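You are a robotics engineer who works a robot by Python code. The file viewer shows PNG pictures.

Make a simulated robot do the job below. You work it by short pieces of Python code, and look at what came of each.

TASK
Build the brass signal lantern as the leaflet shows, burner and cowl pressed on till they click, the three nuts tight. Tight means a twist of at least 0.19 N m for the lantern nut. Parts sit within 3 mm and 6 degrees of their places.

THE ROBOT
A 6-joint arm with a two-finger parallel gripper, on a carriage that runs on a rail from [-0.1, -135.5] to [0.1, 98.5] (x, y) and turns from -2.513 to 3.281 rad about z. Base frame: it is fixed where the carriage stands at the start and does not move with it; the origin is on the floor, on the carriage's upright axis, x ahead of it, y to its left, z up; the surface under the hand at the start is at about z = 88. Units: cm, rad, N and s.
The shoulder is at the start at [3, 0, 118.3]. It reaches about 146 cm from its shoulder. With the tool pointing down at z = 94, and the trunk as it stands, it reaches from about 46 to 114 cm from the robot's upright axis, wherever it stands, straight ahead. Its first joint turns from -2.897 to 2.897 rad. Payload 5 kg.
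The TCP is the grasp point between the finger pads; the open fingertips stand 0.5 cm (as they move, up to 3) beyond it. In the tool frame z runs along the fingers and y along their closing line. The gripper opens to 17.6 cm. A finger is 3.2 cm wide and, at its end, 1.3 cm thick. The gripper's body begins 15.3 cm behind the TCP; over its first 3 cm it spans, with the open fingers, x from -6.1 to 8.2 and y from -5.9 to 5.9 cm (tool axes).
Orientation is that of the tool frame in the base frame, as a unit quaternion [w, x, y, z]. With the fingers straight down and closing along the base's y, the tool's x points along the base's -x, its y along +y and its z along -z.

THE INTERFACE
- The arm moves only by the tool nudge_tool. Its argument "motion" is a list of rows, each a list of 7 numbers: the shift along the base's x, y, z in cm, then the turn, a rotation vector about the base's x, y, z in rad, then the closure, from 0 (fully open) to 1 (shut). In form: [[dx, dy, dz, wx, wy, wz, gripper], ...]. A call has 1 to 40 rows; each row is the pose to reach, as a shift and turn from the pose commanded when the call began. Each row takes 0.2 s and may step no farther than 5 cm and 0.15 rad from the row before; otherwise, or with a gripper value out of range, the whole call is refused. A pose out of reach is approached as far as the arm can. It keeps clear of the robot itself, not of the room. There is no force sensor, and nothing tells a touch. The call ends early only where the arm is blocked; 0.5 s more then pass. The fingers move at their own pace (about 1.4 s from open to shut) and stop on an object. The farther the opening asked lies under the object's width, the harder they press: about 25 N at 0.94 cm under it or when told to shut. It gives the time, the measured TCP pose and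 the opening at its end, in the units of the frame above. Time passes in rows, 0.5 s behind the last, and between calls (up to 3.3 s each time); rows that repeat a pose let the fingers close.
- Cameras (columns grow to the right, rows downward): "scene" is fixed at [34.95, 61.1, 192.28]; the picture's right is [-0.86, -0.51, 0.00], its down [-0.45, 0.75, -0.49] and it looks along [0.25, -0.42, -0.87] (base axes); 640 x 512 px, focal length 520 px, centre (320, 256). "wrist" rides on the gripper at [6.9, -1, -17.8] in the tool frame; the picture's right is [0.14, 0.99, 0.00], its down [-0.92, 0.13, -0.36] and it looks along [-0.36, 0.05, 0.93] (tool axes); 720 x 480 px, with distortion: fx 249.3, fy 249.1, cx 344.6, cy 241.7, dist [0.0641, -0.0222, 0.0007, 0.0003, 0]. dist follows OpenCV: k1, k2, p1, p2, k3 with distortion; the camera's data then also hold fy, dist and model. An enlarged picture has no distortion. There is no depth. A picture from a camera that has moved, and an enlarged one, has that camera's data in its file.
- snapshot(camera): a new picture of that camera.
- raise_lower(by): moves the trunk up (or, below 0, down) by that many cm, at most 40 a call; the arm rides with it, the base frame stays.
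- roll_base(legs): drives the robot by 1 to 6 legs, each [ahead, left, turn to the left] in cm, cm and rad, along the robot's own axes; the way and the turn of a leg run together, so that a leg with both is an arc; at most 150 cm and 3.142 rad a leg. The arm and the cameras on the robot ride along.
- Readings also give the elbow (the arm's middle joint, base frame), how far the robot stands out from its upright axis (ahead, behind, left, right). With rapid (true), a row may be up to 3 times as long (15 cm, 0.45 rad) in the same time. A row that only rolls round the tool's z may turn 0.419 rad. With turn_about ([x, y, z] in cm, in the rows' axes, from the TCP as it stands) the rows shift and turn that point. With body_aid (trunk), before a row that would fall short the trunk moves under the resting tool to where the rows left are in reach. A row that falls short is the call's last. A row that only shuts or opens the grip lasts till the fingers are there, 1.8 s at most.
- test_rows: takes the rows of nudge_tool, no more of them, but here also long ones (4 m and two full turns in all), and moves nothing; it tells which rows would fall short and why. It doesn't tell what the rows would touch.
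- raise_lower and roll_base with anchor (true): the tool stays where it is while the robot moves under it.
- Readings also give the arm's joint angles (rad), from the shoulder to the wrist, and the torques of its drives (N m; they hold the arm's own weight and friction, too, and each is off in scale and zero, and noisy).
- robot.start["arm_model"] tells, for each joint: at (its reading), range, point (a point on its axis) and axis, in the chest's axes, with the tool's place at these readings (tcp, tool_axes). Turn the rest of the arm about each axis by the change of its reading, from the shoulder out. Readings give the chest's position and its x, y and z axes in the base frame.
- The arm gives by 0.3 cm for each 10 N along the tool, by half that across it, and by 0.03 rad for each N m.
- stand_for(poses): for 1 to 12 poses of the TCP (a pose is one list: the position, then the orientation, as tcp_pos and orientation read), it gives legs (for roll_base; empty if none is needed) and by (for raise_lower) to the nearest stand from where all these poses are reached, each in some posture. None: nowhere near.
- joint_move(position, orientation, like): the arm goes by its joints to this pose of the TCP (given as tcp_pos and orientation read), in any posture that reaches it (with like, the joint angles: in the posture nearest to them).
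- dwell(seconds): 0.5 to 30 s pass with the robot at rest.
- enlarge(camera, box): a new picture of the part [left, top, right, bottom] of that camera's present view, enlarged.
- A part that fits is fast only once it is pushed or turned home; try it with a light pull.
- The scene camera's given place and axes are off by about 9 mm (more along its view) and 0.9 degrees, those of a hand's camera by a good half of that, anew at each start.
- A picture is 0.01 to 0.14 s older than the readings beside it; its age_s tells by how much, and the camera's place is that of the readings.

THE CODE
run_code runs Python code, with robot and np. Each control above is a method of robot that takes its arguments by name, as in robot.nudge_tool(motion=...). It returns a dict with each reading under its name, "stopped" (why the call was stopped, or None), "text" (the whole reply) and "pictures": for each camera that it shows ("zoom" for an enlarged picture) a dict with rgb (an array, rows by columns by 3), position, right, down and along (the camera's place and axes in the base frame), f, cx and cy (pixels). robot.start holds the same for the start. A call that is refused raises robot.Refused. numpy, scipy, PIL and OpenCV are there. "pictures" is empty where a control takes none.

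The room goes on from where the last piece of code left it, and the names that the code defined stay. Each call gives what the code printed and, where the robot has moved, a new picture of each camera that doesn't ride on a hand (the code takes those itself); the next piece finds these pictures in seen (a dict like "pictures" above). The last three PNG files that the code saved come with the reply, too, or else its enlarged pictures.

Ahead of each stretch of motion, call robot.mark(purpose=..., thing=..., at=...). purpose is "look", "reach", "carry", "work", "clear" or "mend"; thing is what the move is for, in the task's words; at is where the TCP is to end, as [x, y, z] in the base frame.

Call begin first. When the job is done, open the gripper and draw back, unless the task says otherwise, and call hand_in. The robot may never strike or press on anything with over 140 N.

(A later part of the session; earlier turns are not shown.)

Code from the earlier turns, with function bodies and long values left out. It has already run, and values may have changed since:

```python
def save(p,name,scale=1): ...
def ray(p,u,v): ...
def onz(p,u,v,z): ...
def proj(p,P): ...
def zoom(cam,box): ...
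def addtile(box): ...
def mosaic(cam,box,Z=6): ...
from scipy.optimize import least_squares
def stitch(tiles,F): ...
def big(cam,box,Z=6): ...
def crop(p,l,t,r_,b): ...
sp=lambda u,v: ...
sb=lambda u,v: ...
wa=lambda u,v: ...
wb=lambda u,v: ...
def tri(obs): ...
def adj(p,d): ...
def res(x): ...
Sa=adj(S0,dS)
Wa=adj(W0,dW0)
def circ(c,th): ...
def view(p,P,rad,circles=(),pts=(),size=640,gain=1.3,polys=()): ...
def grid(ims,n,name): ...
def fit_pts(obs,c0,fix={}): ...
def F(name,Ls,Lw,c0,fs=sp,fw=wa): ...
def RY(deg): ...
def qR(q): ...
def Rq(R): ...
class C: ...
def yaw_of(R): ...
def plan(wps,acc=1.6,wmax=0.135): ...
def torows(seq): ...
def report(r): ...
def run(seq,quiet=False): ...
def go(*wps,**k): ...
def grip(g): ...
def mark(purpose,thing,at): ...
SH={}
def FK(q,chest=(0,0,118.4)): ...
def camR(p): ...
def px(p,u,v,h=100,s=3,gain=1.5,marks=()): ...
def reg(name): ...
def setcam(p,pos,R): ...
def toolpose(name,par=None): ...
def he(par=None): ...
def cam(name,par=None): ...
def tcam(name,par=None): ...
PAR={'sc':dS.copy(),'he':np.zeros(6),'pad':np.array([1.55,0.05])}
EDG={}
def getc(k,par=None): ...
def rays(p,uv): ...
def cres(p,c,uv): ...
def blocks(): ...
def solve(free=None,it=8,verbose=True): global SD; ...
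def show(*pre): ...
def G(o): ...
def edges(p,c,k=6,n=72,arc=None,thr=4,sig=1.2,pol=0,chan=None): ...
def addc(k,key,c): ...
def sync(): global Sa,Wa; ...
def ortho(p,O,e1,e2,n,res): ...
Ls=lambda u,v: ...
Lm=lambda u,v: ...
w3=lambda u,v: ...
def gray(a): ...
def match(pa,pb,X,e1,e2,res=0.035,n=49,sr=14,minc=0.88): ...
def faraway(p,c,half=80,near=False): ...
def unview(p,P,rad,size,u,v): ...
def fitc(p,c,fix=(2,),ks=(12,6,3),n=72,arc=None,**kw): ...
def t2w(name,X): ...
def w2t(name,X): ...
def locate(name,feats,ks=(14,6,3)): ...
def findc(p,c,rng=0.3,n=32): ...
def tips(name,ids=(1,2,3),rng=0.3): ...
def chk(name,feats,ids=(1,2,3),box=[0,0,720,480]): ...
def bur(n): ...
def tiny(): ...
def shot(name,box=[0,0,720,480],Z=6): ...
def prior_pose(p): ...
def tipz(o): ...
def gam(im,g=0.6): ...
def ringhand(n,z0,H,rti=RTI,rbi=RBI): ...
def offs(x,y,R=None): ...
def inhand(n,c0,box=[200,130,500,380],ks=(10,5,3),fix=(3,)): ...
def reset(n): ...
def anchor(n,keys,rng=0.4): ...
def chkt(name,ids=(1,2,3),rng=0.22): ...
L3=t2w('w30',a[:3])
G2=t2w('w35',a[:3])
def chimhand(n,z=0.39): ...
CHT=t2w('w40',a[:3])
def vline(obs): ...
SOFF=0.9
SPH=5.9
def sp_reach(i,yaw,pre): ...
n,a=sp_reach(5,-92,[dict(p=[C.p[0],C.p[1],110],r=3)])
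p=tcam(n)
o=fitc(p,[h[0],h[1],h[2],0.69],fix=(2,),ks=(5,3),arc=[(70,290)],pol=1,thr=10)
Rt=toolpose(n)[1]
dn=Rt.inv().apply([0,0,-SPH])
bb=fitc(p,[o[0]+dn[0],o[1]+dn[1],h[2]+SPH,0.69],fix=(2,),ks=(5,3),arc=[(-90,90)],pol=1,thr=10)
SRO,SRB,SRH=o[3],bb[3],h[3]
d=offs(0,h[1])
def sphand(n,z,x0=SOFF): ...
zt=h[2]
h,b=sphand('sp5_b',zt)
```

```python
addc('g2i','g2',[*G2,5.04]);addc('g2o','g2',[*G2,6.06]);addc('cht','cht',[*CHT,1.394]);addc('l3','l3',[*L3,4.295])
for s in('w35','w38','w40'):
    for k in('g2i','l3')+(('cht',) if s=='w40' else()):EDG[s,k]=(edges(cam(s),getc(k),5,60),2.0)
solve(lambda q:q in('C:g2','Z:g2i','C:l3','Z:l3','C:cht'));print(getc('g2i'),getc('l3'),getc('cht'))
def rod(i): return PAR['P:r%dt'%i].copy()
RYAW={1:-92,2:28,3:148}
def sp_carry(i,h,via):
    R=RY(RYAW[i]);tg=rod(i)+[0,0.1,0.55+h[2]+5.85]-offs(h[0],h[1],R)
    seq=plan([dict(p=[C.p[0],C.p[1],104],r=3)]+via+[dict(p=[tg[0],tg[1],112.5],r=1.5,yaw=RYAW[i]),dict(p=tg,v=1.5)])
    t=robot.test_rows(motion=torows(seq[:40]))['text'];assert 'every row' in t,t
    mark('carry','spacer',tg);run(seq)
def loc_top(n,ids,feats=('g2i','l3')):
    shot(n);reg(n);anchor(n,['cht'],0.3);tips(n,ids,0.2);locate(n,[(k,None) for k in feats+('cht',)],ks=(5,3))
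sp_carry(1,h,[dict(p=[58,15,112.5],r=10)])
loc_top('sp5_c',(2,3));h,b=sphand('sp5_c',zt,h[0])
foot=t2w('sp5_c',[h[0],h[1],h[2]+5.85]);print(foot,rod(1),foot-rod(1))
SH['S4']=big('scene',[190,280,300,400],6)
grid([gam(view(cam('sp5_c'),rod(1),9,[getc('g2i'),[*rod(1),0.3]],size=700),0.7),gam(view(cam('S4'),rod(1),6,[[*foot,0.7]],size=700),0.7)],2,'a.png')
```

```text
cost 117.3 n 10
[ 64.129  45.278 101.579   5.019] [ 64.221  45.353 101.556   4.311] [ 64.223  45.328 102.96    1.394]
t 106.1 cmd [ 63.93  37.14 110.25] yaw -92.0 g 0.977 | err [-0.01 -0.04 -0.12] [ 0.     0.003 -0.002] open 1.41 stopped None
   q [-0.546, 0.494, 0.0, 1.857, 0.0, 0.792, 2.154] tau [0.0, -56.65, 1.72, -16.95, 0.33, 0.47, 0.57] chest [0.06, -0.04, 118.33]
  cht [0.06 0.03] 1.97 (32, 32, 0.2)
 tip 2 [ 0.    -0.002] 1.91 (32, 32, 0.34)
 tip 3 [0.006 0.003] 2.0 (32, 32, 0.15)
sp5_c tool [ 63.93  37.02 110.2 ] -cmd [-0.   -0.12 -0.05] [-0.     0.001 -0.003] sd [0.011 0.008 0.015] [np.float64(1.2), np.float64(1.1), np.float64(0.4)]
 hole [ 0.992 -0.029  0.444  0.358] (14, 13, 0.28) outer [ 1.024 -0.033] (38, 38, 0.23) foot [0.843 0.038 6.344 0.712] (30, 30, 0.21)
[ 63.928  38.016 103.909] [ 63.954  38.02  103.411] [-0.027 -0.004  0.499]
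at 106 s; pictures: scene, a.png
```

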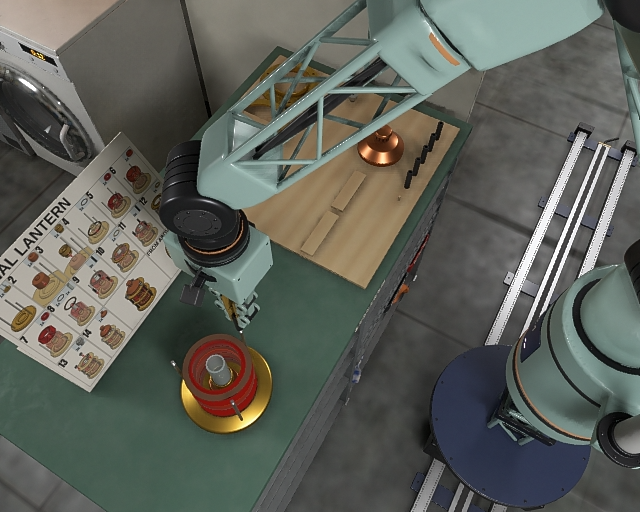

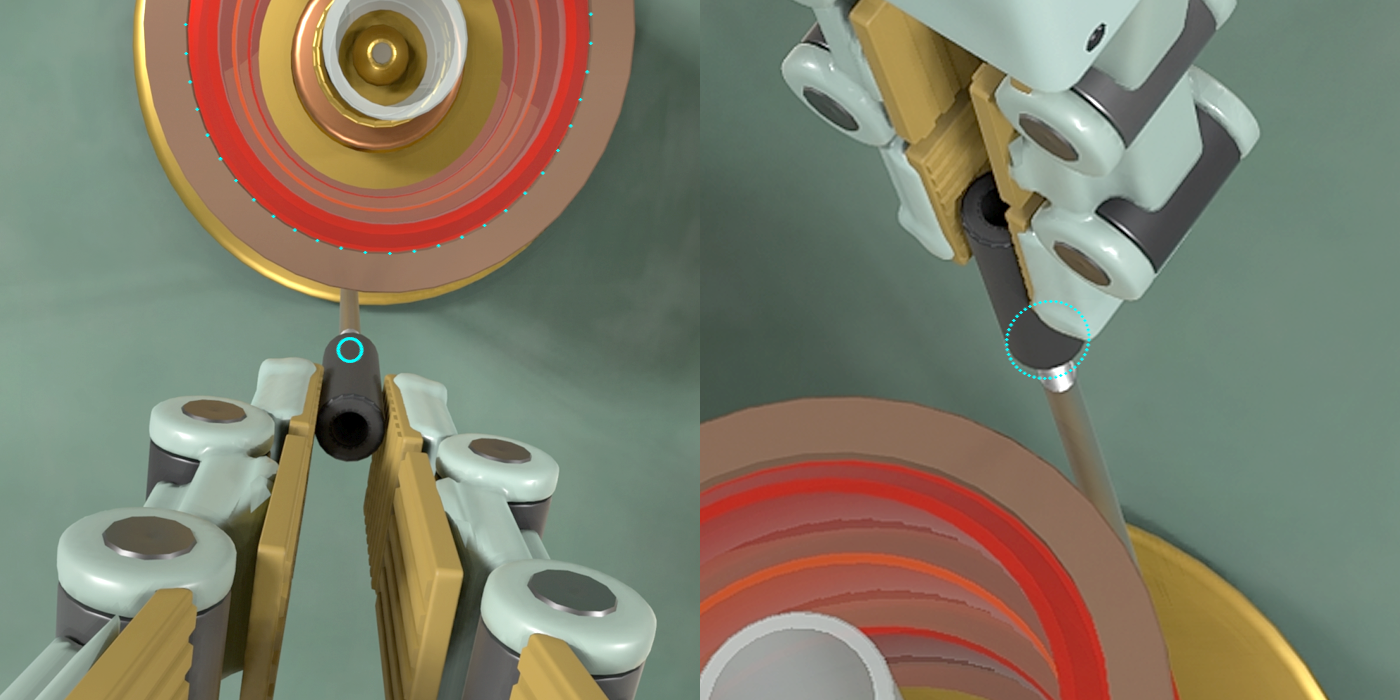

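```python
def multifit(specs,c,fix=(3,),ks=(10,5,3),**kw):
    c=np.array(c,float);fr=[i for i in range(4) if i not in fix]
    for k in ks:
        E=[(p,edges(p,c,k,72,arc,**kw)) for p,arc in specs]
        def r(x):
            cc=c.copy();cc[fr]=x;return np.concatenate([cres(p,cc,uv) for p,uv in E if len(uv)])
        s=least_squares(r,c[fr],loss='cauchy',f_scale=max(0.7,k/5));c[fr]=s.x
    multifit.q=[(len(uv),np.median(np.abs(cres(p,c,uv))).round(2)) for p,uv in E if len(uv)]
    return c
pw,ps=cam('sp5_c'),cam('S4')
f0=t2w('sp5_c',b[:3])
f=multifit([(pw,faraway(pw,f0,75,True)),(ps,[(95,200)])],[*f0,0.70],pol=1,thr=8);print('foot',f,multifit.q,f[:3]-rod(1),w2t('sp5_c',f[:3]))
t0=t2w('sp5_c',h[:3])
t=multifit([(pw,None),(ps,[(0,200)])],[*t0,0.358],pol=1,thr=2,ks=(6,3,2));print('top',t,multifit.q,t[:3]-rod(1),w2t('sp5_c',t[:3]))
grid([gam(view(pw,(f[:3]+t[:3])/2,2.2,[f,t],size=600),0.55),gam(view(ps,(f[:3]+t[:3])/2,2.4,[f,t,[*rod(1)-[0,0,1.3],0.3]],size=600),0.55)],2,'a.png')
```

```text
foot [ 63.985  37.925 104.055   0.7  ] [(30, np.float64(0.19)), (21, np.float64(0.27))] [ 0.03  -0.095  0.644] [0.902 0.031 6.148]
top [ 63.884  38.044 109.931   0.358] [(44, np.float64(0.67)), (23, np.float64(0.58))] [-0.07   0.024  6.52 ] [ 1.018 -0.081  0.272]
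at 106 s; pictures: a.png
```

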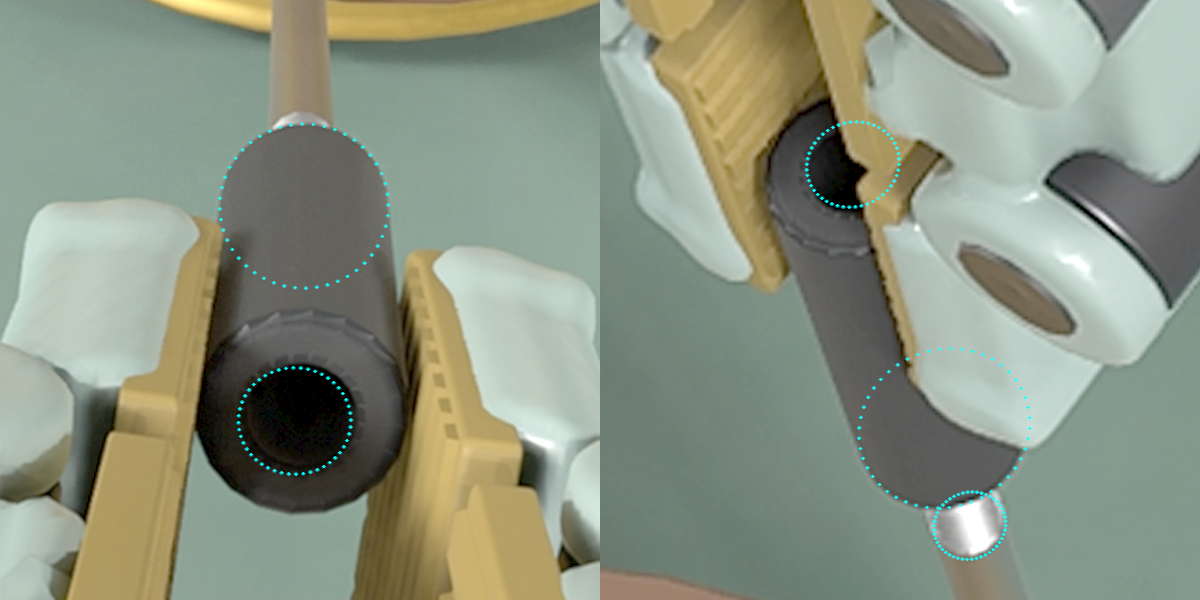

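```python
P0=C.p.copy();tg=C.p+[-0.02,0.08,-1.3]
mark('carry','spacer',tg)
go(dict(p=[tg[0],tg[1],C.p[2]-0.35],v=0.6,r=0.2),dict(p=tg,v=0.4))
loc_top('sp5_d',(2,3));h,b=sphand('sp5_d',0.4,h[0])
print(t2w('sp5_d',h[:3])-rod(1),t2w('sp5_d',[b[0]+0.05,b[1],6.15])-rod(1));tiny()
```

```text
t 107.3 cmd [ 63.91  37.22 108.95] yaw -92.0 g 0.977 | err [-0.09 -0.07 -0.06] [-0.001  0.001 -0.002] open 1.41 stopped None
   q [-0.548, 0.506, 0.0, 1.868, 0.0, 0.77, 2.157] tau [0.63, -57.23, 1.92, -16.96, 0.41, 0.56, 0.42] chest [0.07, -0.05, 118.33]
  cht [0.07 0.  ] 1.99 (32, 31, 0.21)
 tip 2 [0.009 0.005] 1.92 (31, 31, 0.29)
 tip 3 [-0.003  0.001] 2.0 (32, 32, 0.15)
sp5_d tool [ 63.85  37.11 109.01] -cmd [-0.06 -0.11  0.06] [-0.001  0.001 -0.003] sd [0.01  0.007 0.014] [np.float64(1.4), np.float64(1.1), np.float64(0.3)]
 hole [ 1.009 -0.032  0.4    0.358] (14, 14, 0.36) outer [ 1.04  -0.035] (39, 37, 0.27) foot [0.855 0.035 6.3   0.712] (30, 30, 0.21)
[-0.094  0.103  5.203] [-0.036 -0.011 -0.547]
at 107 s; pictures: scene, z.png
```

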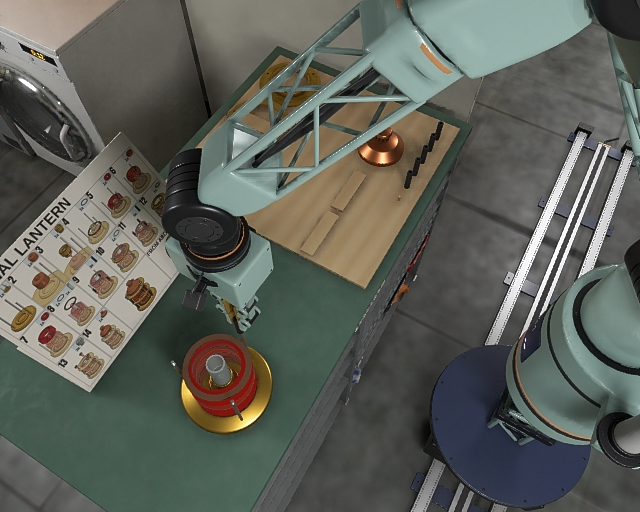

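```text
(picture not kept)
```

```python
tg=C.p+[0.07,-0.06,-13.28]
mark('carry','spacer',tg)
go(dict(p=[tg[0],tg[1],C.p[2]-2],v=1.2,r=1),dict(p=tg+[0,0,1.2],v=2.0,r=0),dict(p=tg,v=0.6))
def loc_low(n,ids,feats=('g2i','l3')):
    shot(n);reg(n);tips(n,ids,0.25);solve(lambda q:q=='T:'+n,verbose=False);locate(n,[(k,None) for k in feats],ks=(10,5,3))
loc_low('sp5_e',(1,));h,b=sphand('sp5_e',0.4,h[0])
print(t2w('sp5_e',h[:3]),rod(1))
save(gam(SH['sp5_e']['rgb'],0.7),'a.png',0.25)
```

```text
t 109.5 cmd [63.98 37.16 95.67] yaw -92.0 g 0.977 | err [ 0.01 -0.03  0.08] [-0.    -0.003 -0.002] open 1.41 stopped None
   q [-0.546, 0.656, 0.0, 1.944, -0.002, 0.538, 2.155] tau [0.74, -58.74, 1.19, -12.11, 0.26, 0.27, 0.29] chest [0.05, -0.05, 118.34]
 tip 1 [0.123 0.049] 1.16 (28, 27, 0.42)
sp5_e tool [63.96 37.04 95.8 ] -cmd [-0.02 -0.12  0.13] [ 0.001 -0.003 -0.002] sd [0.008 0.005 0.009] [np.float64(1.5), np.float64(1.4)]
numpy/_core/fromnumeric.py:3860: RuntimeWarning: Mean of empty slice.
  return _methods._mean(a, axis=axis, dtype=dtype,
numpy/_core/_methods.py:144: RuntimeWarning: invalid value encountered in scalar divide
  ret = ret.dtype.type(ret / rcount)
 hole [ 1.087 -0.001  0.4    0.358] (5, 5, 0.58) outer [ 1.087 -0.001] (0, 0, nan) foot [ 1.087 -0.001  6.3    0.712] (0, 0, nan)
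[64.    38.128 95.402] [ 63.954  38.02  103.411]
at 110 s; pictures: scene, a.png
```

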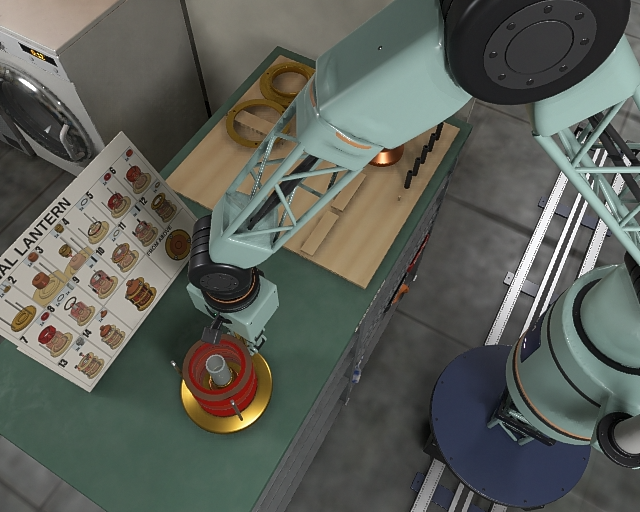

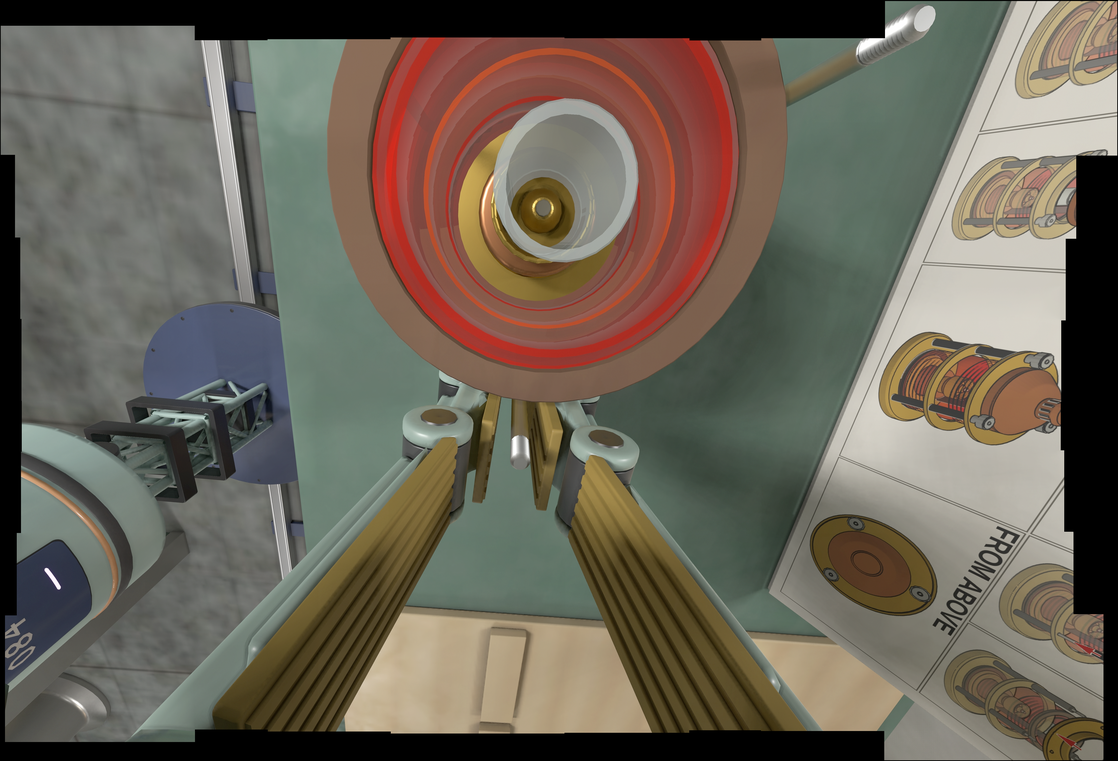

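```python
mark('clear','spacer',C.p)
grip(G(2.8))
def resid(keys=None):
    for (s,k),(uv,sg) in EDG.items():
        if (keys is None or k in keys) and len(uv):
            r=np.abs(cres(cam(s),getc(k),uv));print(s,k,len(uv),np.median(r).round(2),end=' | ')
    print()
solve()
for s in('w35','w38','w40','sp5_c','sp5_d','sp5_e'):
    for k in('g2i','l3','cht'):
        if (s,k) in EDG or (s,k)==('sp5_e','cht'):EDG[s,k]=(edges(cam(s),getc(k),4,60),2.0)
solve();resid(('g2i','l3','cht'));show('he','C:g2','Z:g2i','C:l3','Z:l3','C:cht','Z:cht','P:r1t','P:r2t','P:r3t','C:base')
n,a=sp_reach(4,28,[dict(p=[C.p[0],C.p[1],109.5],r=2)])
p=tcam(n);h=fitc(p,[*a[:3],SRH],fix=(2,3),ks=(4,2),n=36,pol=1);print(h,fitc.q)
grid([gam(view(tcam(n),a[:3]+[0,0,2],5,[h],size=500),0.6)],1,'a.png')
```

```text
t 110.5 cmd [63.98 37.16 95.67] yaw -92.0 g 0.841 | err [-0.04 -0.16 -0.21] [ 0.001 -0.004 -0.002] open 2.77 stopped None
   q [-0.546, 0.658, 0.0, 1.946, -0.002, 0.534, 2.155] tau [0.37, -60.49, 0.52, -13.81, 0.26, 0.32, 0.58] chest [0.06, -0.05, 118.33]
cost 620.7 n 569
cost 587.6 n 569
w35 g2i 60 0.55 | w35 l3 60 0.23 | w38 g2i 48 0.81 | w38 l3 48 0.24 | w40 g2i 51 0.84 | w40 l3 48 0.31 | w40 cht 60 0.14 | sp5_c cht 60 0.32 | sp5_c g2i 60 0.67 | sp5_c l3 60 0.37 | sp5_d cht 60 0.31 | sp5_d g2i 60 0.8 | sp5_d l3 60 0.42 | sp5_e g2i 43 0.75 | sp5_e l3 47 0.42 | sp5_e cht 59 0.47 | 
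he [-0.077  0.012  0.861 -0.004  0.008 -0.005] [0.02  0.015 0.105 0.    0.001 0.001]
P:r1t [ 63.986  38.026 103.366] [0.018 0.016 0.106]
P:r2t [ 70.751  48.902 103.366] [0.022 0.018 0.106]
P:r3t [ 57.948  49.317 103.371] [0.019 0.019 0.106]
C:base [64.221 45.416] [0.019 0.017]
C:g2 [64.168 45.291] [0.019 0.017]
Z:g2i [101.511   5.022] [0.107 0.007]
C:cht [64.245 45.328] [0.019 0.017]
Z:cht [102.951   1.391] [0.108 0.003]
C:l3 [64.227 45.336] [0.019 0.017]
Z:l3 [101.584   4.292] [0.107 0.006]
t 116.2 cmd [ 55.24 -16.47  95.05] yaw 28.0 g 0.830 | err [-0.01  0.04  0.07] [-0.002 -0.    -0.006] open 2.99 stopped None
   q [0.305, 0.531, 0.0, 2.318, -0.005, 0.291, -0.785] tau [0.75, -49.46, 1.85, -9.46, 0.34, 0.31, 0.52] chest [0.05, -0.04, 118.33]
pred [ 0.923 -0.081  0.526] seen [ 0.83  -0.135  0.526  0.376] 1.84 (23, 18, 0.75)
[ 0.81  -0.139  0.526  0.358] (33, 32, 0.33)
at 116 s; pictures: scene, a.png
```

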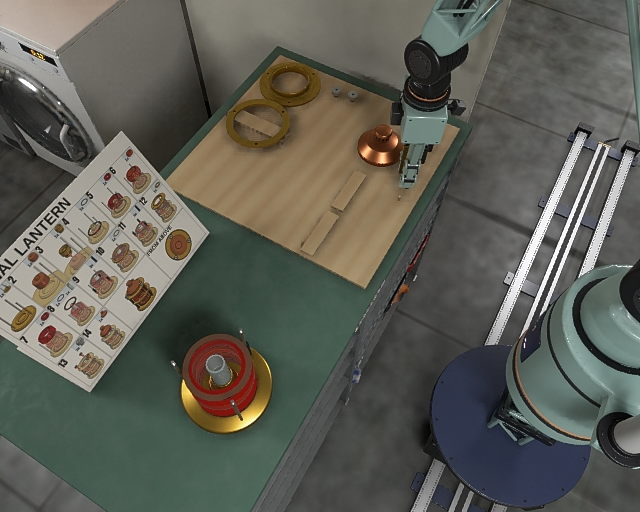

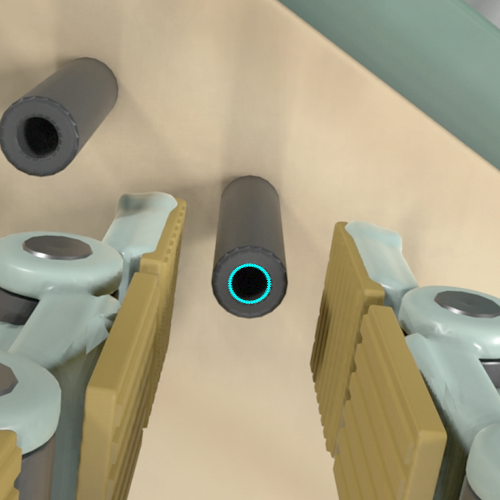

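```python
def sp_close(i,h):
    d=offs(h[0]-SOFF if abs(h[0]-SOFF)>0.08 else 0,h[1] if abs(h[1])>0.05 else 0)
    mark('reach','spacer',C.p+d)
    run([(C.p+d,C.R,G(2.2)),(C.p+d,C.R,G(0.4))])
    n='sp%d_b'%i;shot(n,[250,130,450,330]);reg(n)
    zt=0.5*(toolpose(n)[0][2]+toolpose('sp%d_a'%i)[0][2])-getc('sh%d'%i)[2];print('zt',zt)
    h,b=sphand(n,zt)
    for nm,c,kw in(('outer',[h[0],h[1],zt,0.69],dict(arc=[(70,290)])),('hole',h,{})):
        print(' r',nm,fitc(tcam(n),c,fix=(2,),ks=(3,2),pol=1,thr=6,**kw),fitc.q)
    return h,b,zt
def sp_hover(i,k,zt,h):
    n='sp%d_c'%i
    loc_top(n,tuple(j for j in(1,2,3) if j!=k));h,b=sphand(n,zt,h[0])
    f=fitc(tcam(n),[b[0],b[1],zt+5.8,0.70],fix=(2,3),ks=(4,2),arc=[(-75,75)],pol=1,thr=6)
    F_=t2w(n,f[:3])-rod(k);T_=t2w(n,h[:3])-rod(k);print('foot-rod',F_,'top-rod',T_,f)
    uv=proj(dict(cam('S0'),f=520.4,cx=320,cy=256),rod(k))[0];SH['S5']=big('scene',[uv[0]-53,uv[1]-50,uv[0]+53,uv[1]+35],6)
    fw=[*(F_+rod(k)),0.7]
    grid([gam(view(cam(n),rod(k)+[0,0,3],4,[fw],size=500),0.6),gam(view(cam('S5'),rod(k),4,[fw],size=500),0.7)],2,'a.png')
    return F_,T_,h
h,b,zt=sp_close(4,h)
sp_carry(2,h,[dict(p=[62,15,112.5],r=10)])
F_,T_,h=sp_hover(4,2,zt,h)
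```

```text
t 117.1 cmd [ 55.38 -16.55  95.05] yaw 28.0 g 0.977 | err [-0.13  0.01 -0.1 ] [-0.001 -0.002  0.   ] open 1.3 stopped None
   q [0.305, 0.532, 0.0, 2.314, -0.005, 0.293, -0.789] tau [0.56, -49.77, 0.77, -9.26, 0.3, 0.41, 0.51] chest [0.06, -0.04, 118.33]
zt 0.46684419399714727
 hole [ 0.918 -0.016  0.467  0.358] (27, 23, 0.46) outer [ 0.937 -0.021] (42, 38, 0.23) foot [0.823 0.01  6.367 0.712] (30, 30, 0.13)
 r outer [ 0.927 -0.02   0.467  0.685] (43, 40, 0.25)
 r hole [ 0.913 -0.019  0.467  0.362] (54, 52, 0.3)
t 121.9 cmd [ 71.55  49.45 110.23] yaw 28.0 g 0.977 | err [ 0.22 -0.04 -0.09] [-0.004 -0.001  0.   ] open 1.3 stopped None
   q [-0.625, 0.663, 0.0, 1.52, -0.003, 0.962, 0.138] tau [0.99, -68.19, 0.8, -19.52, 0.26, 0.48, 0.37] chest [0.06, -0.04, 118.33]
  cht [ 0.06 -0.02] 2.0 (31, 31, 0.28)
 tip 1 [0.003 0.006] 1.4 (29, 29, 0.53)
 tip 3 [ 0.004 -0.007] 2.0 (32, 32, 0.05)
sp4_c tool [ 71.63  49.39 110.16] -cmd [ 0.08 -0.05 -0.07] [-0.003  0.001 -0.001] sd [0.009 0.01  0.015] [np.float64(0.6), np.float64(0.2), np.float64(0.2)]
 hole [ 0.901 -0.024  0.467  0.358] (23, 20, 0.47) outer [ 0.927 -0.025] (42, 39, 0.19) foot [0.81  0.01  6.367 0.712] (30, 30, 0.16)
foot-rod [0.126 0.081 0.528] top-rod [0.099 0.048 6.328] [0.846 0.005 6.267 0.7  ]
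at 122 s; pictures: scene, a.png
```

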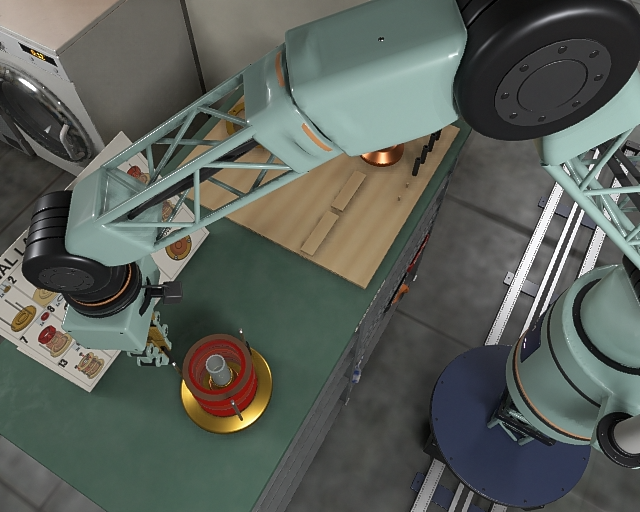

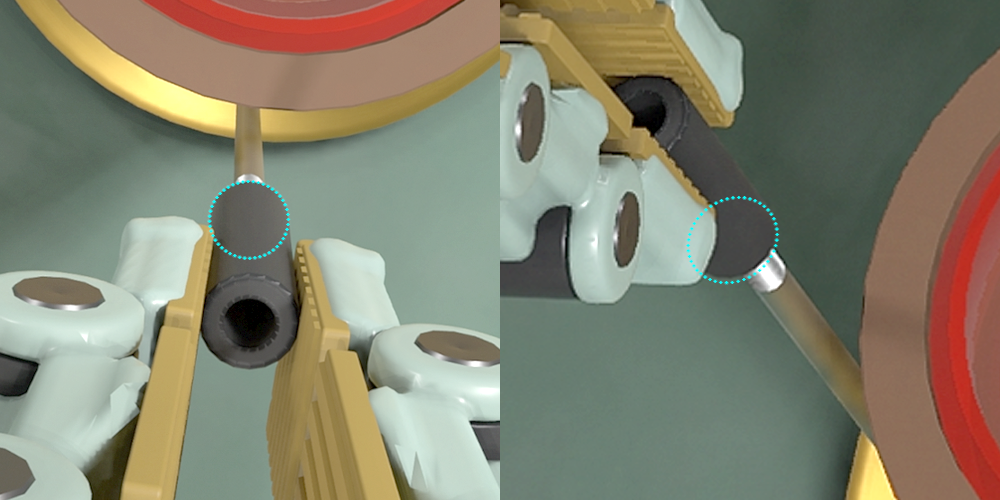

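```python
def sp_stereo(i,k,F_,arc):
    n='sp%d_c'%i;pw,ps=cam(n),cam('S5');f0=F_+rod(k)
    f=multifit([(pw,faraway(pw,f0,75,True)),(ps,arc)],[*f0,0.70],pol=1,thr=8,ks=(6,4,3));print('stereo foot',f[:3]-rod(k),multifit.q,w2t(n,f[:3]));return f[:3]-rod(k)
def sp_thread(i,k,F_,zt,h,zseat,feats=('g2i','l3')):
    tg=C.p+[-F_[0],-F_[1],-F_[2]-0.65]
    mark('carry','spacer',tg)
    go(dict(p=[tg[0],tg[1],C.p[2]-0.3],v=0.6,r=0.2),dict(p=tg,v=0.4))
    n='sp%d_d'%i;loc_top(n,tuple(j for j in(1,2,3) if j!=k),feats);h2,b=sphand(n,zt,h[0])
    T_=t2w(n,h2[:3])-rod(k);print('top-rod',T_)
    dz=toolpose(n)[0][2]-C.p[2]
    assert dz<0.25 and np.hypot(*(h2[:2]-h[:2]))<0.09,'held up'
    tg=C.p+[-T_[0]*0.8,-T_[1]*0.8,zseat+5.88-(T_[2]+rod(k)[2])-0.03]
    mark('carry','spacer',tg)
    go(dict(p=[tg[0],tg[1],C.p[2]-2],v=1.2,r=1),dict(p=tg+[0,0,1.2],v=2.0,r=0),dict(p=tg,v=0.6))
    n='sp%d_e'%i;loc_low(n,(k,),feats);print('spacer top',t2w(n,h2[:3]))
    return t2w(n,h2[:3])
Fs=sp_stereo(4,2,F_,[(130,220)])
Fm=(Fs+F_)/2 if np.linalg.norm(Fs-F_)<0.3 else F_
top=sp_thread(4,2,Fm,zt,h,89.5);tiny()
```

```text
stereo foot [0.087 0.052 0.754] [(30, np.float64(0.16)), (17, np.float64(0.1))] [ 0.895 -0.002  6.041]
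t 123.0 cmd [ 71.45  49.38 108.94] yaw 28.0 g 0.977 | err [ 0.05 -0.17 -0.12] [-0.001 -0.002  0.   ] open 1.3 stopped None
   q [-0.625, 0.67, 0.0, 1.538, -0.003, 0.935, 0.138] tau [0.12, -68.29, 1.05, -19.35, 0.37, 0.56, 0.47] chest [0.07, -0.04, 118.33]
  cht [ 0.05 -0.03] 2.0 (32, 32, 0.25)
 tip 1 [0.003 0.   ] 1.34 (30, 28, 0.46)
 tip 3 [ 0.007 -0.005] 2.0 (32, 32, 0.08)
sp4_d tool [ 71.46  49.24 108.86] -cmd [ 0.01 -0.14 -0.08] [-0.002 -0.001 -0.001] sd [0.008 0.009 0.014] [np.float64(0.7), np.float64(0.2), np.float64(0.2)]
 hole [ 0.931 -0.029  0.467  0.358] (25, 24, 0.34) outer [ 0.949 -0.028] (40, 38, 0.18) foot [0.767 0.015 6.367 0.712] (30, 30, 0.17)
top-rod [-0.103 -0.123  5.032]
t 125.4 cmd [71.53 49.48 95.89] yaw 28.0 g 0.977 | err [-0.01 -0.06  0.08] [-0.001 -0.002  0.   ] open 1.3 stopped None
   q [-0.625, 0.791, 0.0, 1.607, -0.003, 0.744, 0.14] tau [0.57, -70.05, 2.3, -16.97, 0.37, 0.57, 0.44] chest [0.07, -0.04, 118.33]
 tip 2 [0.054 0.006] 2.0 (31, 31, 0.19)
sp4_e tool [71.53 49.39 95.94] -cmd [-0.   -0.09  0.05] [-0.002 -0.001 -0.001] sd [0.005 0.007 0.009] [np.float64(0.9), np.float64(0.6)]
spacer top [70.721 48.93  95.473]
at 125 s; pictures: scene, z.png
```

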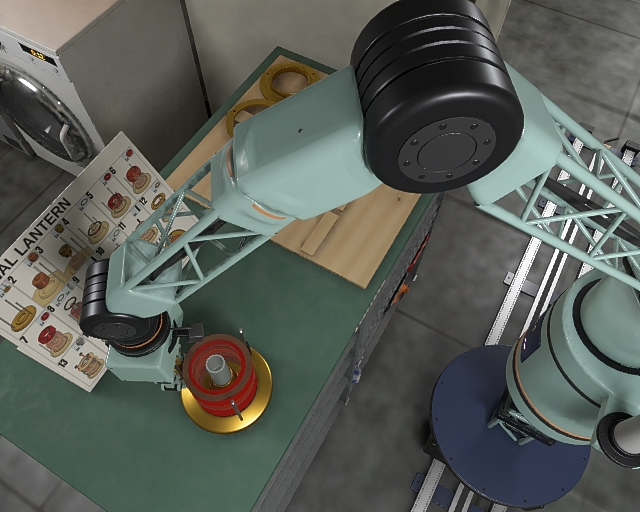

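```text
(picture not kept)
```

```python
ims=[]
for i in(5,4):
    c=getc('sh%d'%i)
    sp_=[(cam(s),faraway(cam(s),c,75,True)) for s in('w2','w1','S0')]
    f=multifit(sp_,[c[0],c[1],88.8,0.70],fix=(0,1),pol=1,thr=8);print('foot',f,multifit.q)
    sp_=[(cam(s),faraway(cam(s),c,85)) for s in('w2','w1','S0')]
    t=multifit(sp_,[c[0],c[1],94.55,0.70],fix=(0,1),pol=1,thr=8);print('top',t,multifit.q,c)
    ims+=[gam(view(cam('w2'),f[:3],1.5,[f],size=400),0.6),gam(view(cam('w2'),t[:3],1.5,[t],size=400),0.6)]
ims.append(gam(view(cam('sp4_a'),[*getc('sh5')[:2],89.5],2.5,size=400),0.8))
print(PAR['P:bC'],PAR['P:r1b'])
grid(ims,5,'a.png')
```

```text
foot [ 54.442 -12.486  88.989   0.672] [(30, np.float64(0.25)), (30, np.float64(0.86)), (30, np.float64(0.61))]
top [ 54.442 -12.486  94.569   0.698] [(34, np.float64(0.3)), (34, np.float64(1.3)), (24, np.float64(0.21))] [ 54.442 -12.486  94.599   0.375]
foot [ 54.444 -17.009  88.91    0.673] [(30, np.float64(0.38)), (30, np.float64(0.66)), (26, np.float64(0.1))]
top [ 54.444 -17.009  94.511   0.704] [(34, np.float64(0.59)), (34, np.float64(0.73)), (23, np.float64(0.13))] [ 54.444 -17.009  94.605   0.379]
[50.557 12.402 88.672] [63.982 38.052 89.481]
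at 125 s; pictures: a.png
```

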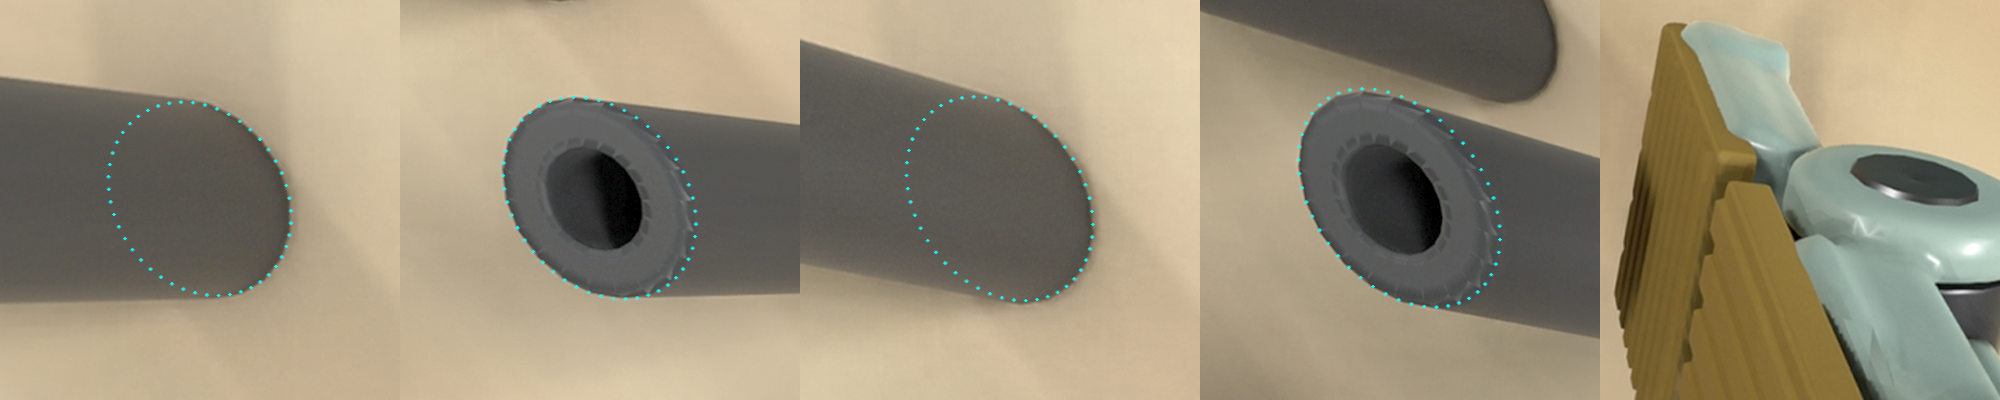

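```python
mark('carry','spacer',C.p-[0,0,0.27])
p1=C.p-[0,0,0.27];run([(p1,C.R,C.g),(p1,C.R,C.g),(p1,C.R,G(2.8))])
SPL=5.72
def sp_seen(n,a):
    h=fitc(tcam(n),[*a[:3],SRH],fix=(2,3),ks=(4,2),n=36,pol=1);print(h,fitc.q);return h
n,a=sp_reach(3,110,[dict(p=[C.p[0],C.p[1],109.5],r=2)])
h=sp_seen(n,a)
grid([gam(view(tcam(n),a[:3]+[0,0,2],5,[h],size=500),0.6)],1,'a.png')
```

```text
t 126.2 cmd [71.53 49.48 95.62] yaw 28.0 g 0.841 | err [-0.03 -0.18 -0.04] [-0.003 -0.003  0.   ] open 2.86 stopped None
   q [-0.625, 0.794, 0.0, 1.607, -0.003, 0.74, 0.14] tau [0.16, -69.73, 0.66, -16.58, 0.08, 0.33, 0.42] chest [0.06, -0.05, 118.33]
t 131.8 cmd [ 54.13 -20.57  95.05] yaw 110.0 g 0.830 | err [-0.12 -0.18 -0.04] [-0.     0.003  0.004] open 2.92 stopped None
   q [0.387, 0.534, 0.0, 2.307, 0.0, 0.304, -2.309] tau [0.76, -52.41, 1.56, -9.0, 0.29, 0.4, 0.48] chest [0.09, -0.05, 118.33]
pred [ 0.828 -0.164  0.408] seen [ 0.931 -0.21   0.408  0.376] 1.94 (27, 22, 0.52)
[ 0.904 -0.213  0.408  0.358] (34, 34, 0.16)
at 132 s; pictures: scene, a.png
```

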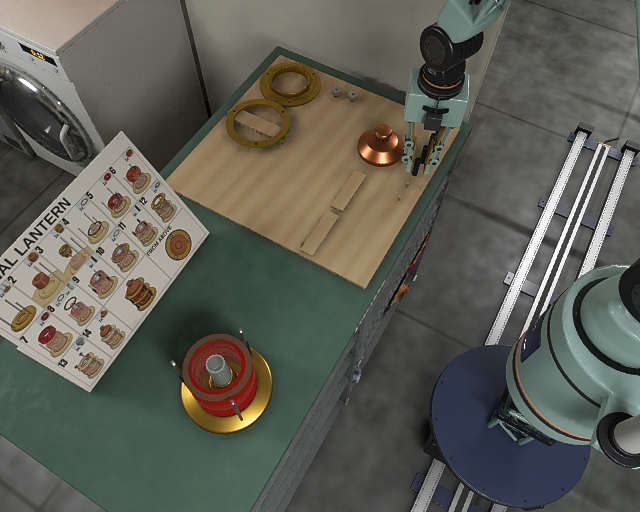

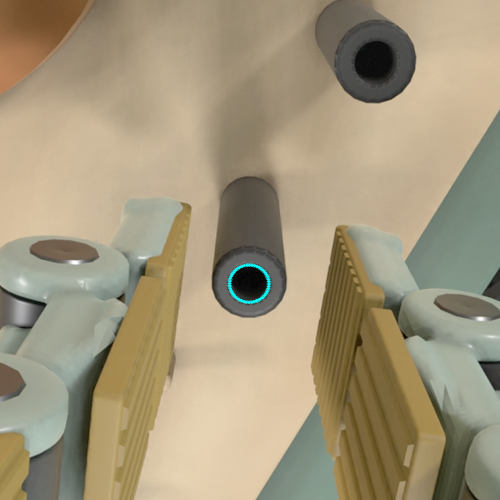

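```python
def sp_carry(i,h,via):
    R=RY(RYAW[i]);tg=rod(i)+[0,0.1,0.5+h[2]+SPL]-offs(h[0],h[1],R)
    seq=plan([dict(p=[C.p[0],C.p[1],104],r=3)]+via+[dict(p=[tg[0],tg[1],112.3],r=1.5,yaw=RYAW[i]),dict(p=tg,v=1.5)])
    t=robot.test_rows(motion=torows(seq[:40]))['text'];assert 'every row' in t,t
    mark('carry','spacer',tg);run(seq)
def sp_hover(i,k,zt,h,feats=('g2i','l3')):
    n='sp%d_c'%i
    loc_top(n,tuple(j for j in(1,2,3) if j!=k),feats);h,b=sphand(n,zt,h[0])
    f=fitc(tcam(n),[b[0]+0.06,b[1],zt+5.6,0.695],fix=(2,3),ks=(4,2),arc=[(-75,75)],pol=1,thr=6)
    F_=t2w(n,f[:3])-rod(k)-[0,0,0.1];T_=t2w(n,h[:3])-rod(k);print('foot-rod',F_,'top-rod',T_,f)
    uv=proj(dict(cam('S0'),f=520.4,cx=320,cy=256),rod(k))[0];SH['S5']=big('scene',[uv[0]-53,uv[1]-50,uv[0]+53,uv[1]+35],6)
    fw=[*(F_+rod(k)+[0,0,0.1]),0.695]
    grid([gam(view(cam(n),rod(k)+[0,0,3],4,[fw],size=500),0.6),gam(view(cam('S5'),rod(k),4,[fw],size=500),0.7)],2,'a.png')
    return F_,T_,h
def sp_thread(i,k,F_,zt,h,zseat,feats=('g2i','l3')):
    tg=C.p+[-F_[0],-F_[1],-F_[2]-0.6]
    mark('carry','spacer',tg)
    go(dict(p=[tg[0],tg[1],C.p[2]-0.3],v=0.6,r=0.2),dict(p=tg,v=0.4))
    n='sp%d_d'%i;loc_top(n,tuple(j for j in(1,2,3) if j!=k),feats);h2,b=sphand(n,zt,h[0])
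    T_=t2w(n,h2[:3])-rod(k);print('top-rod',T_)
    dz=toolpose(n)[0][2]-C.p[2]
    assert dz<0.25 and np.hypot(*(h2[:2]-h[:2]))<0.09,'held up'
    tg=C.p+[-T_[0]*0.7,-T_[1]*0.7,zseat+SPL-(T_[2]+rod(k)[2])-0.1]
    mark('carry','spacer',tg)
    go(dict(p=[tg[0],tg[1],C.p[2]-2],v=1.2,r=1),dict(p=tg+[0,0,1.2],v=2.0,r=0),dict(p=tg,v=0.6))
    n='sp%d_e'%i;loc_low(n,(k,),feats);print('spacer top',t2w(n,h2[:3]))
    return t2w(n,h2[:3])
h,b,zt=sp_close(3,h)
sp_carry(3,h,[dict(p=[55,15,112.5],r=10,yaw=130)])
F_,T_,h=sp_hover(3,3,zt,h)
```

```text
t 132.9 cmd [ 54.33 -20.5   95.05] yaw 110.0 g 0.977 | err [ 0.04 -0.09  0.06] [-0.002  0.001  0.004] open 1.33 stopped None
   q [0.382, 0.534, 0.0, 2.304, -0.002, 0.305, -2.302] tau [0.03, -49.9, 0.5, -10.31, 0.2, 0.58, 0.46] chest [0.06, -0.05, 118.33]
zt 0.4859147081562867
 hole [ 0.945 -0.052  0.486  0.358] (24, 24, 0.19) outer [ 0.967 -0.046] (36, 33, 0.31) foot [0.85  0.062 6.386 0.712] (30, 30, 0.14)
 r outer [ 0.951 -0.046  0.486  0.68 ] (36, 31, 0.19)
 r hole [ 0.945 -0.051  0.486  0.358] (49, 48, 0.26)
t 137.9 cmd [ 57.12  49.87 110.08] yaw 148.0 g 0.977 | err [-0.02 -0.   -0.02] [-0.003  0.003 -0.001] open 1.33 stopped None
   q [-0.745, 0.522, 0.0, 1.806, -0.002, 0.815, -1.834] tau [1.15, -58.8, 1.65, -17.59, 0.31, 0.4, 0.44] chest [0.06, -0.05, 118.33]
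  cht [ 0.   -0.06] 2.0 (32, 32, 0.19)
 tip 1 [-0.    -0.014] 1.05 (28, 27, 0.61)
 tip 2 [-0.     0.003] 1.71 (32, 32, 0.34)
sp3_c tool [ 57.06  49.84 109.99] -cmd [-0.06 -0.03 -0.09] [-0.002  0.002 -0.002] sd [0.009 0.01  0.015] [np.float64(0.4), np.float64(0.3), np.float64(0.2)]
 hole [ 0.932 -0.046  0.486  0.358] (21, 20, 0.4) outer [ 0.958 -0.038] (38, 32, 0.3) foot [0.839 0.039 6.386 0.712] (30, 30, 0.18)
foot-rod [-0.132 -0.005  0.435] top-rod [-0.08   0.066  6.135] [0.926 0.026 6.086 0.695]
at 138 s; pictures: scene, a.png
```

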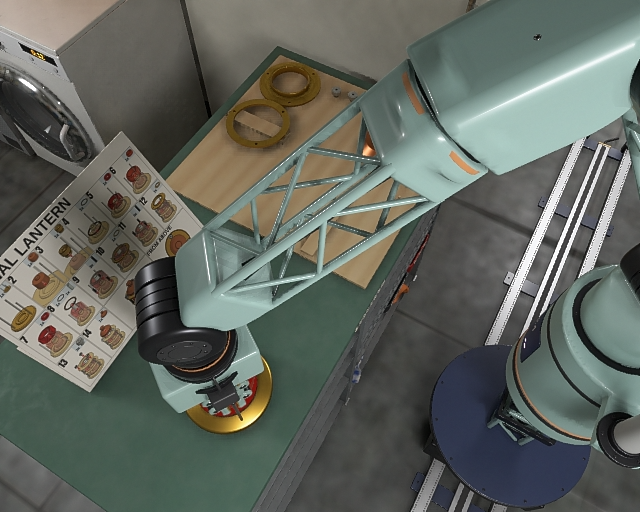

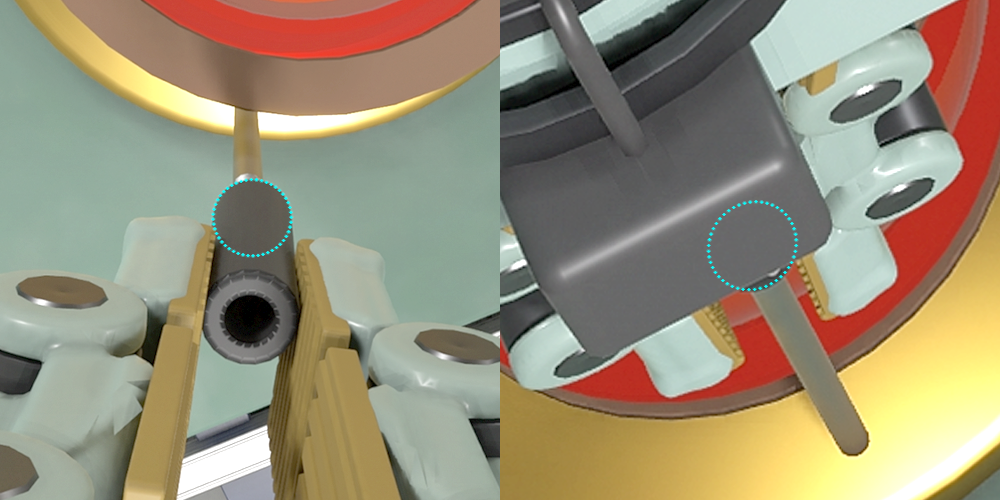

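```python
top=sp_thread(3,3,F_,zt,h,89.48);tiny()
```

```text
t 139.0 cmd [ 57.25  49.88 109.04] yaw 148.0 g 0.977 | err [-0.17 -0.06  0.04] [-0.003  0.003 -0.001] open 1.33 stopped None
   q [-0.744, 0.532, 0.0, 1.812, -0.002, 0.801, -1.836] tau [0.78, -58.45, 1.56, -17.48, 0.35, 0.33, 0.41] chest [0.06, -0.05, 118.33]
  cht [-0.02 -0.04] 2.0 (32, 32, 0.22)
 tip 1 [-0.002 -0.018] 1.09 (29, 29, 0.54)
 tip 2 [-0.002  0.006] 1.75 (32, 32, 0.36)
sp3_d tool [ 57.21  49.76 109.06] -cmd [-0.04 -0.11  0.02] [-0.003  0.002 -0.003] sd [0.008 0.009 0.014] [np.float64(0.5), np.float64(0.2), np.float64(0.2)]
 hole [ 0.936 -0.044  0.486  0.358] (22, 22, 0.31) outer [ 0.96  -0.036] (36, 32, 0.29) foot [0.835 0.034 6.386 0.712] (30, 30, 0.19)
top-rod [ 0.077 -0.015  5.204]
t 141.3 cmd [57.2  49.89 95.57] yaw 148.0 g 0.977 | err [-0.08 -0.22  0.08] [-0.001  0.002 -0.001] open 1.33 stopped None
   q [-0.744, 0.679, 0.0, 1.888, 0.0, 0.576, -1.838] tau [0.54, -60.45, 1.16, -12.32, 0.08, 0.71, 0.61] chest [0.06, -0.06, 118.34]
 tip 3 [ 0.095 -0.078] 2.0 (32, 32, 0.55)
sp3_e tool [57.2  49.73 95.89] -cmd [ 0.   -0.15  0.32] [-0.002  0.001 -0.003] sd [0.006 0.007 0.009] [np.float64(0.5), np.float64(0.4)]
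spacer top [58.012 49.272 95.404]
at 141 s; pictures: scene, z.png
```

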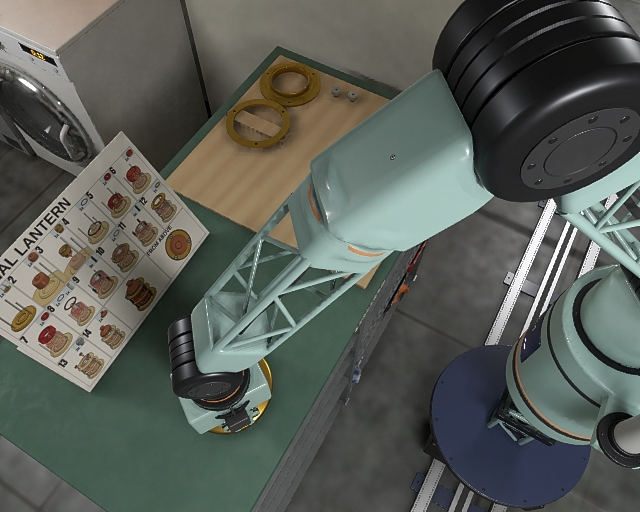

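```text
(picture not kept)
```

```python
mark('clear','spacer',C.p+[0,0,0.2])
run([(C.p+[0,0,0.2],C.R,G(2.8))])
gc=np.mean([getc('gh%d'%i) for i in(1,2,3)],0);print(gc,getc('guo'),getc('gui'))
gb=multifit([(cam(s),faraway(cam(s),gc,60,True)) for s in('w26','w1','S0')],[gc[0],gc[1],90.15,8.29],fix=(0,1,3),thr=10);print('guard bottom',gb,multifit.q)
tg=np.array([gc[0]+0.02,gc[1]+0.16,90.4])
seq=plan([dict(p=[C.p[0],C.p[1],110],r=2),dict(p=[tg[0],tg[1],104],r=7,g=0,yaw=120),dict(p=[tg[0],tg[1],93],v=3,r=0)])
print(len(seq),robot.test_rows(motion=torows(seq))['text'])
mark('reach','guard ring',[tg[0],tg[1],93]);run(seq)
shot('g_a');reg('g_a');anchor('g_a',['gh1','gh2','gh3']);locate('g_a',[('gui',None)],ks=(4,3))
print(w2t('g_a',gc[:3]))
save(gam(SH['g_a']['rgb'],0.8),'a.png',0.27)
```

```text
t 142.1 cmd [57.2  49.89 95.77] yaw 148.0 g 0.841 | err [-0.06 -0.16  0.01] [-0.001  0.002 -0.001] open 2.73 stopped None
   q [-0.744, 0.677, 0.0, 1.888, -0.002, 0.576, -1.836] tau [0.48, -62.61, 1.37, -14.36, 0.29, 0.32, 0.45] chest [0.05, -0.06, 118.33]
[ 96.473 -15.129  90.612   0.37 ] [ 96.476 -15.129  90.606   8.287] [ 96.476 -15.129  90.607   6.487]
guard bottom [ 96.473 -15.129  90.014   8.29 ] [(24, np.float64(0.27)), (12, np.float64(0.26)), (24, np.float64(0.08))]
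28 every row is in reach
t 148.1 cmd [ 96.49 -14.97  93.  ] yaw 120.0 g 0.000 | err [-0.11 -0.07  0.12] [ 0.002 -0.001 -0.   ] open 17.53 stopped None
   q [0.161, 0.946, 0.0, 1.312, 0.002, 0.883, -2.258] tau [0.81, -77.83, 0.23, -19.28, 0.17, 0.35, 0.55] chest [0.06, -0.05, 118.33]
  gh1 [0.04 0.07] 2.0 (32, 32, 0.16)
  gh2 [0.01 0.07] 1.69 (32, 32, 0.34)
  gh3 [0.02 0.08] 1.99 (32, 32, 0.1)
g_a tool [ 96.37 -15.17  93.06] -cmd [-0.13 -0.2   0.06] [ 0.001 -0.002  0.001] sd [0.005 0.005 0.009] [np.float64(0.2)]
[ 0.021 -0.105  2.452]
at 148 s; pictures: scene, a.png
```

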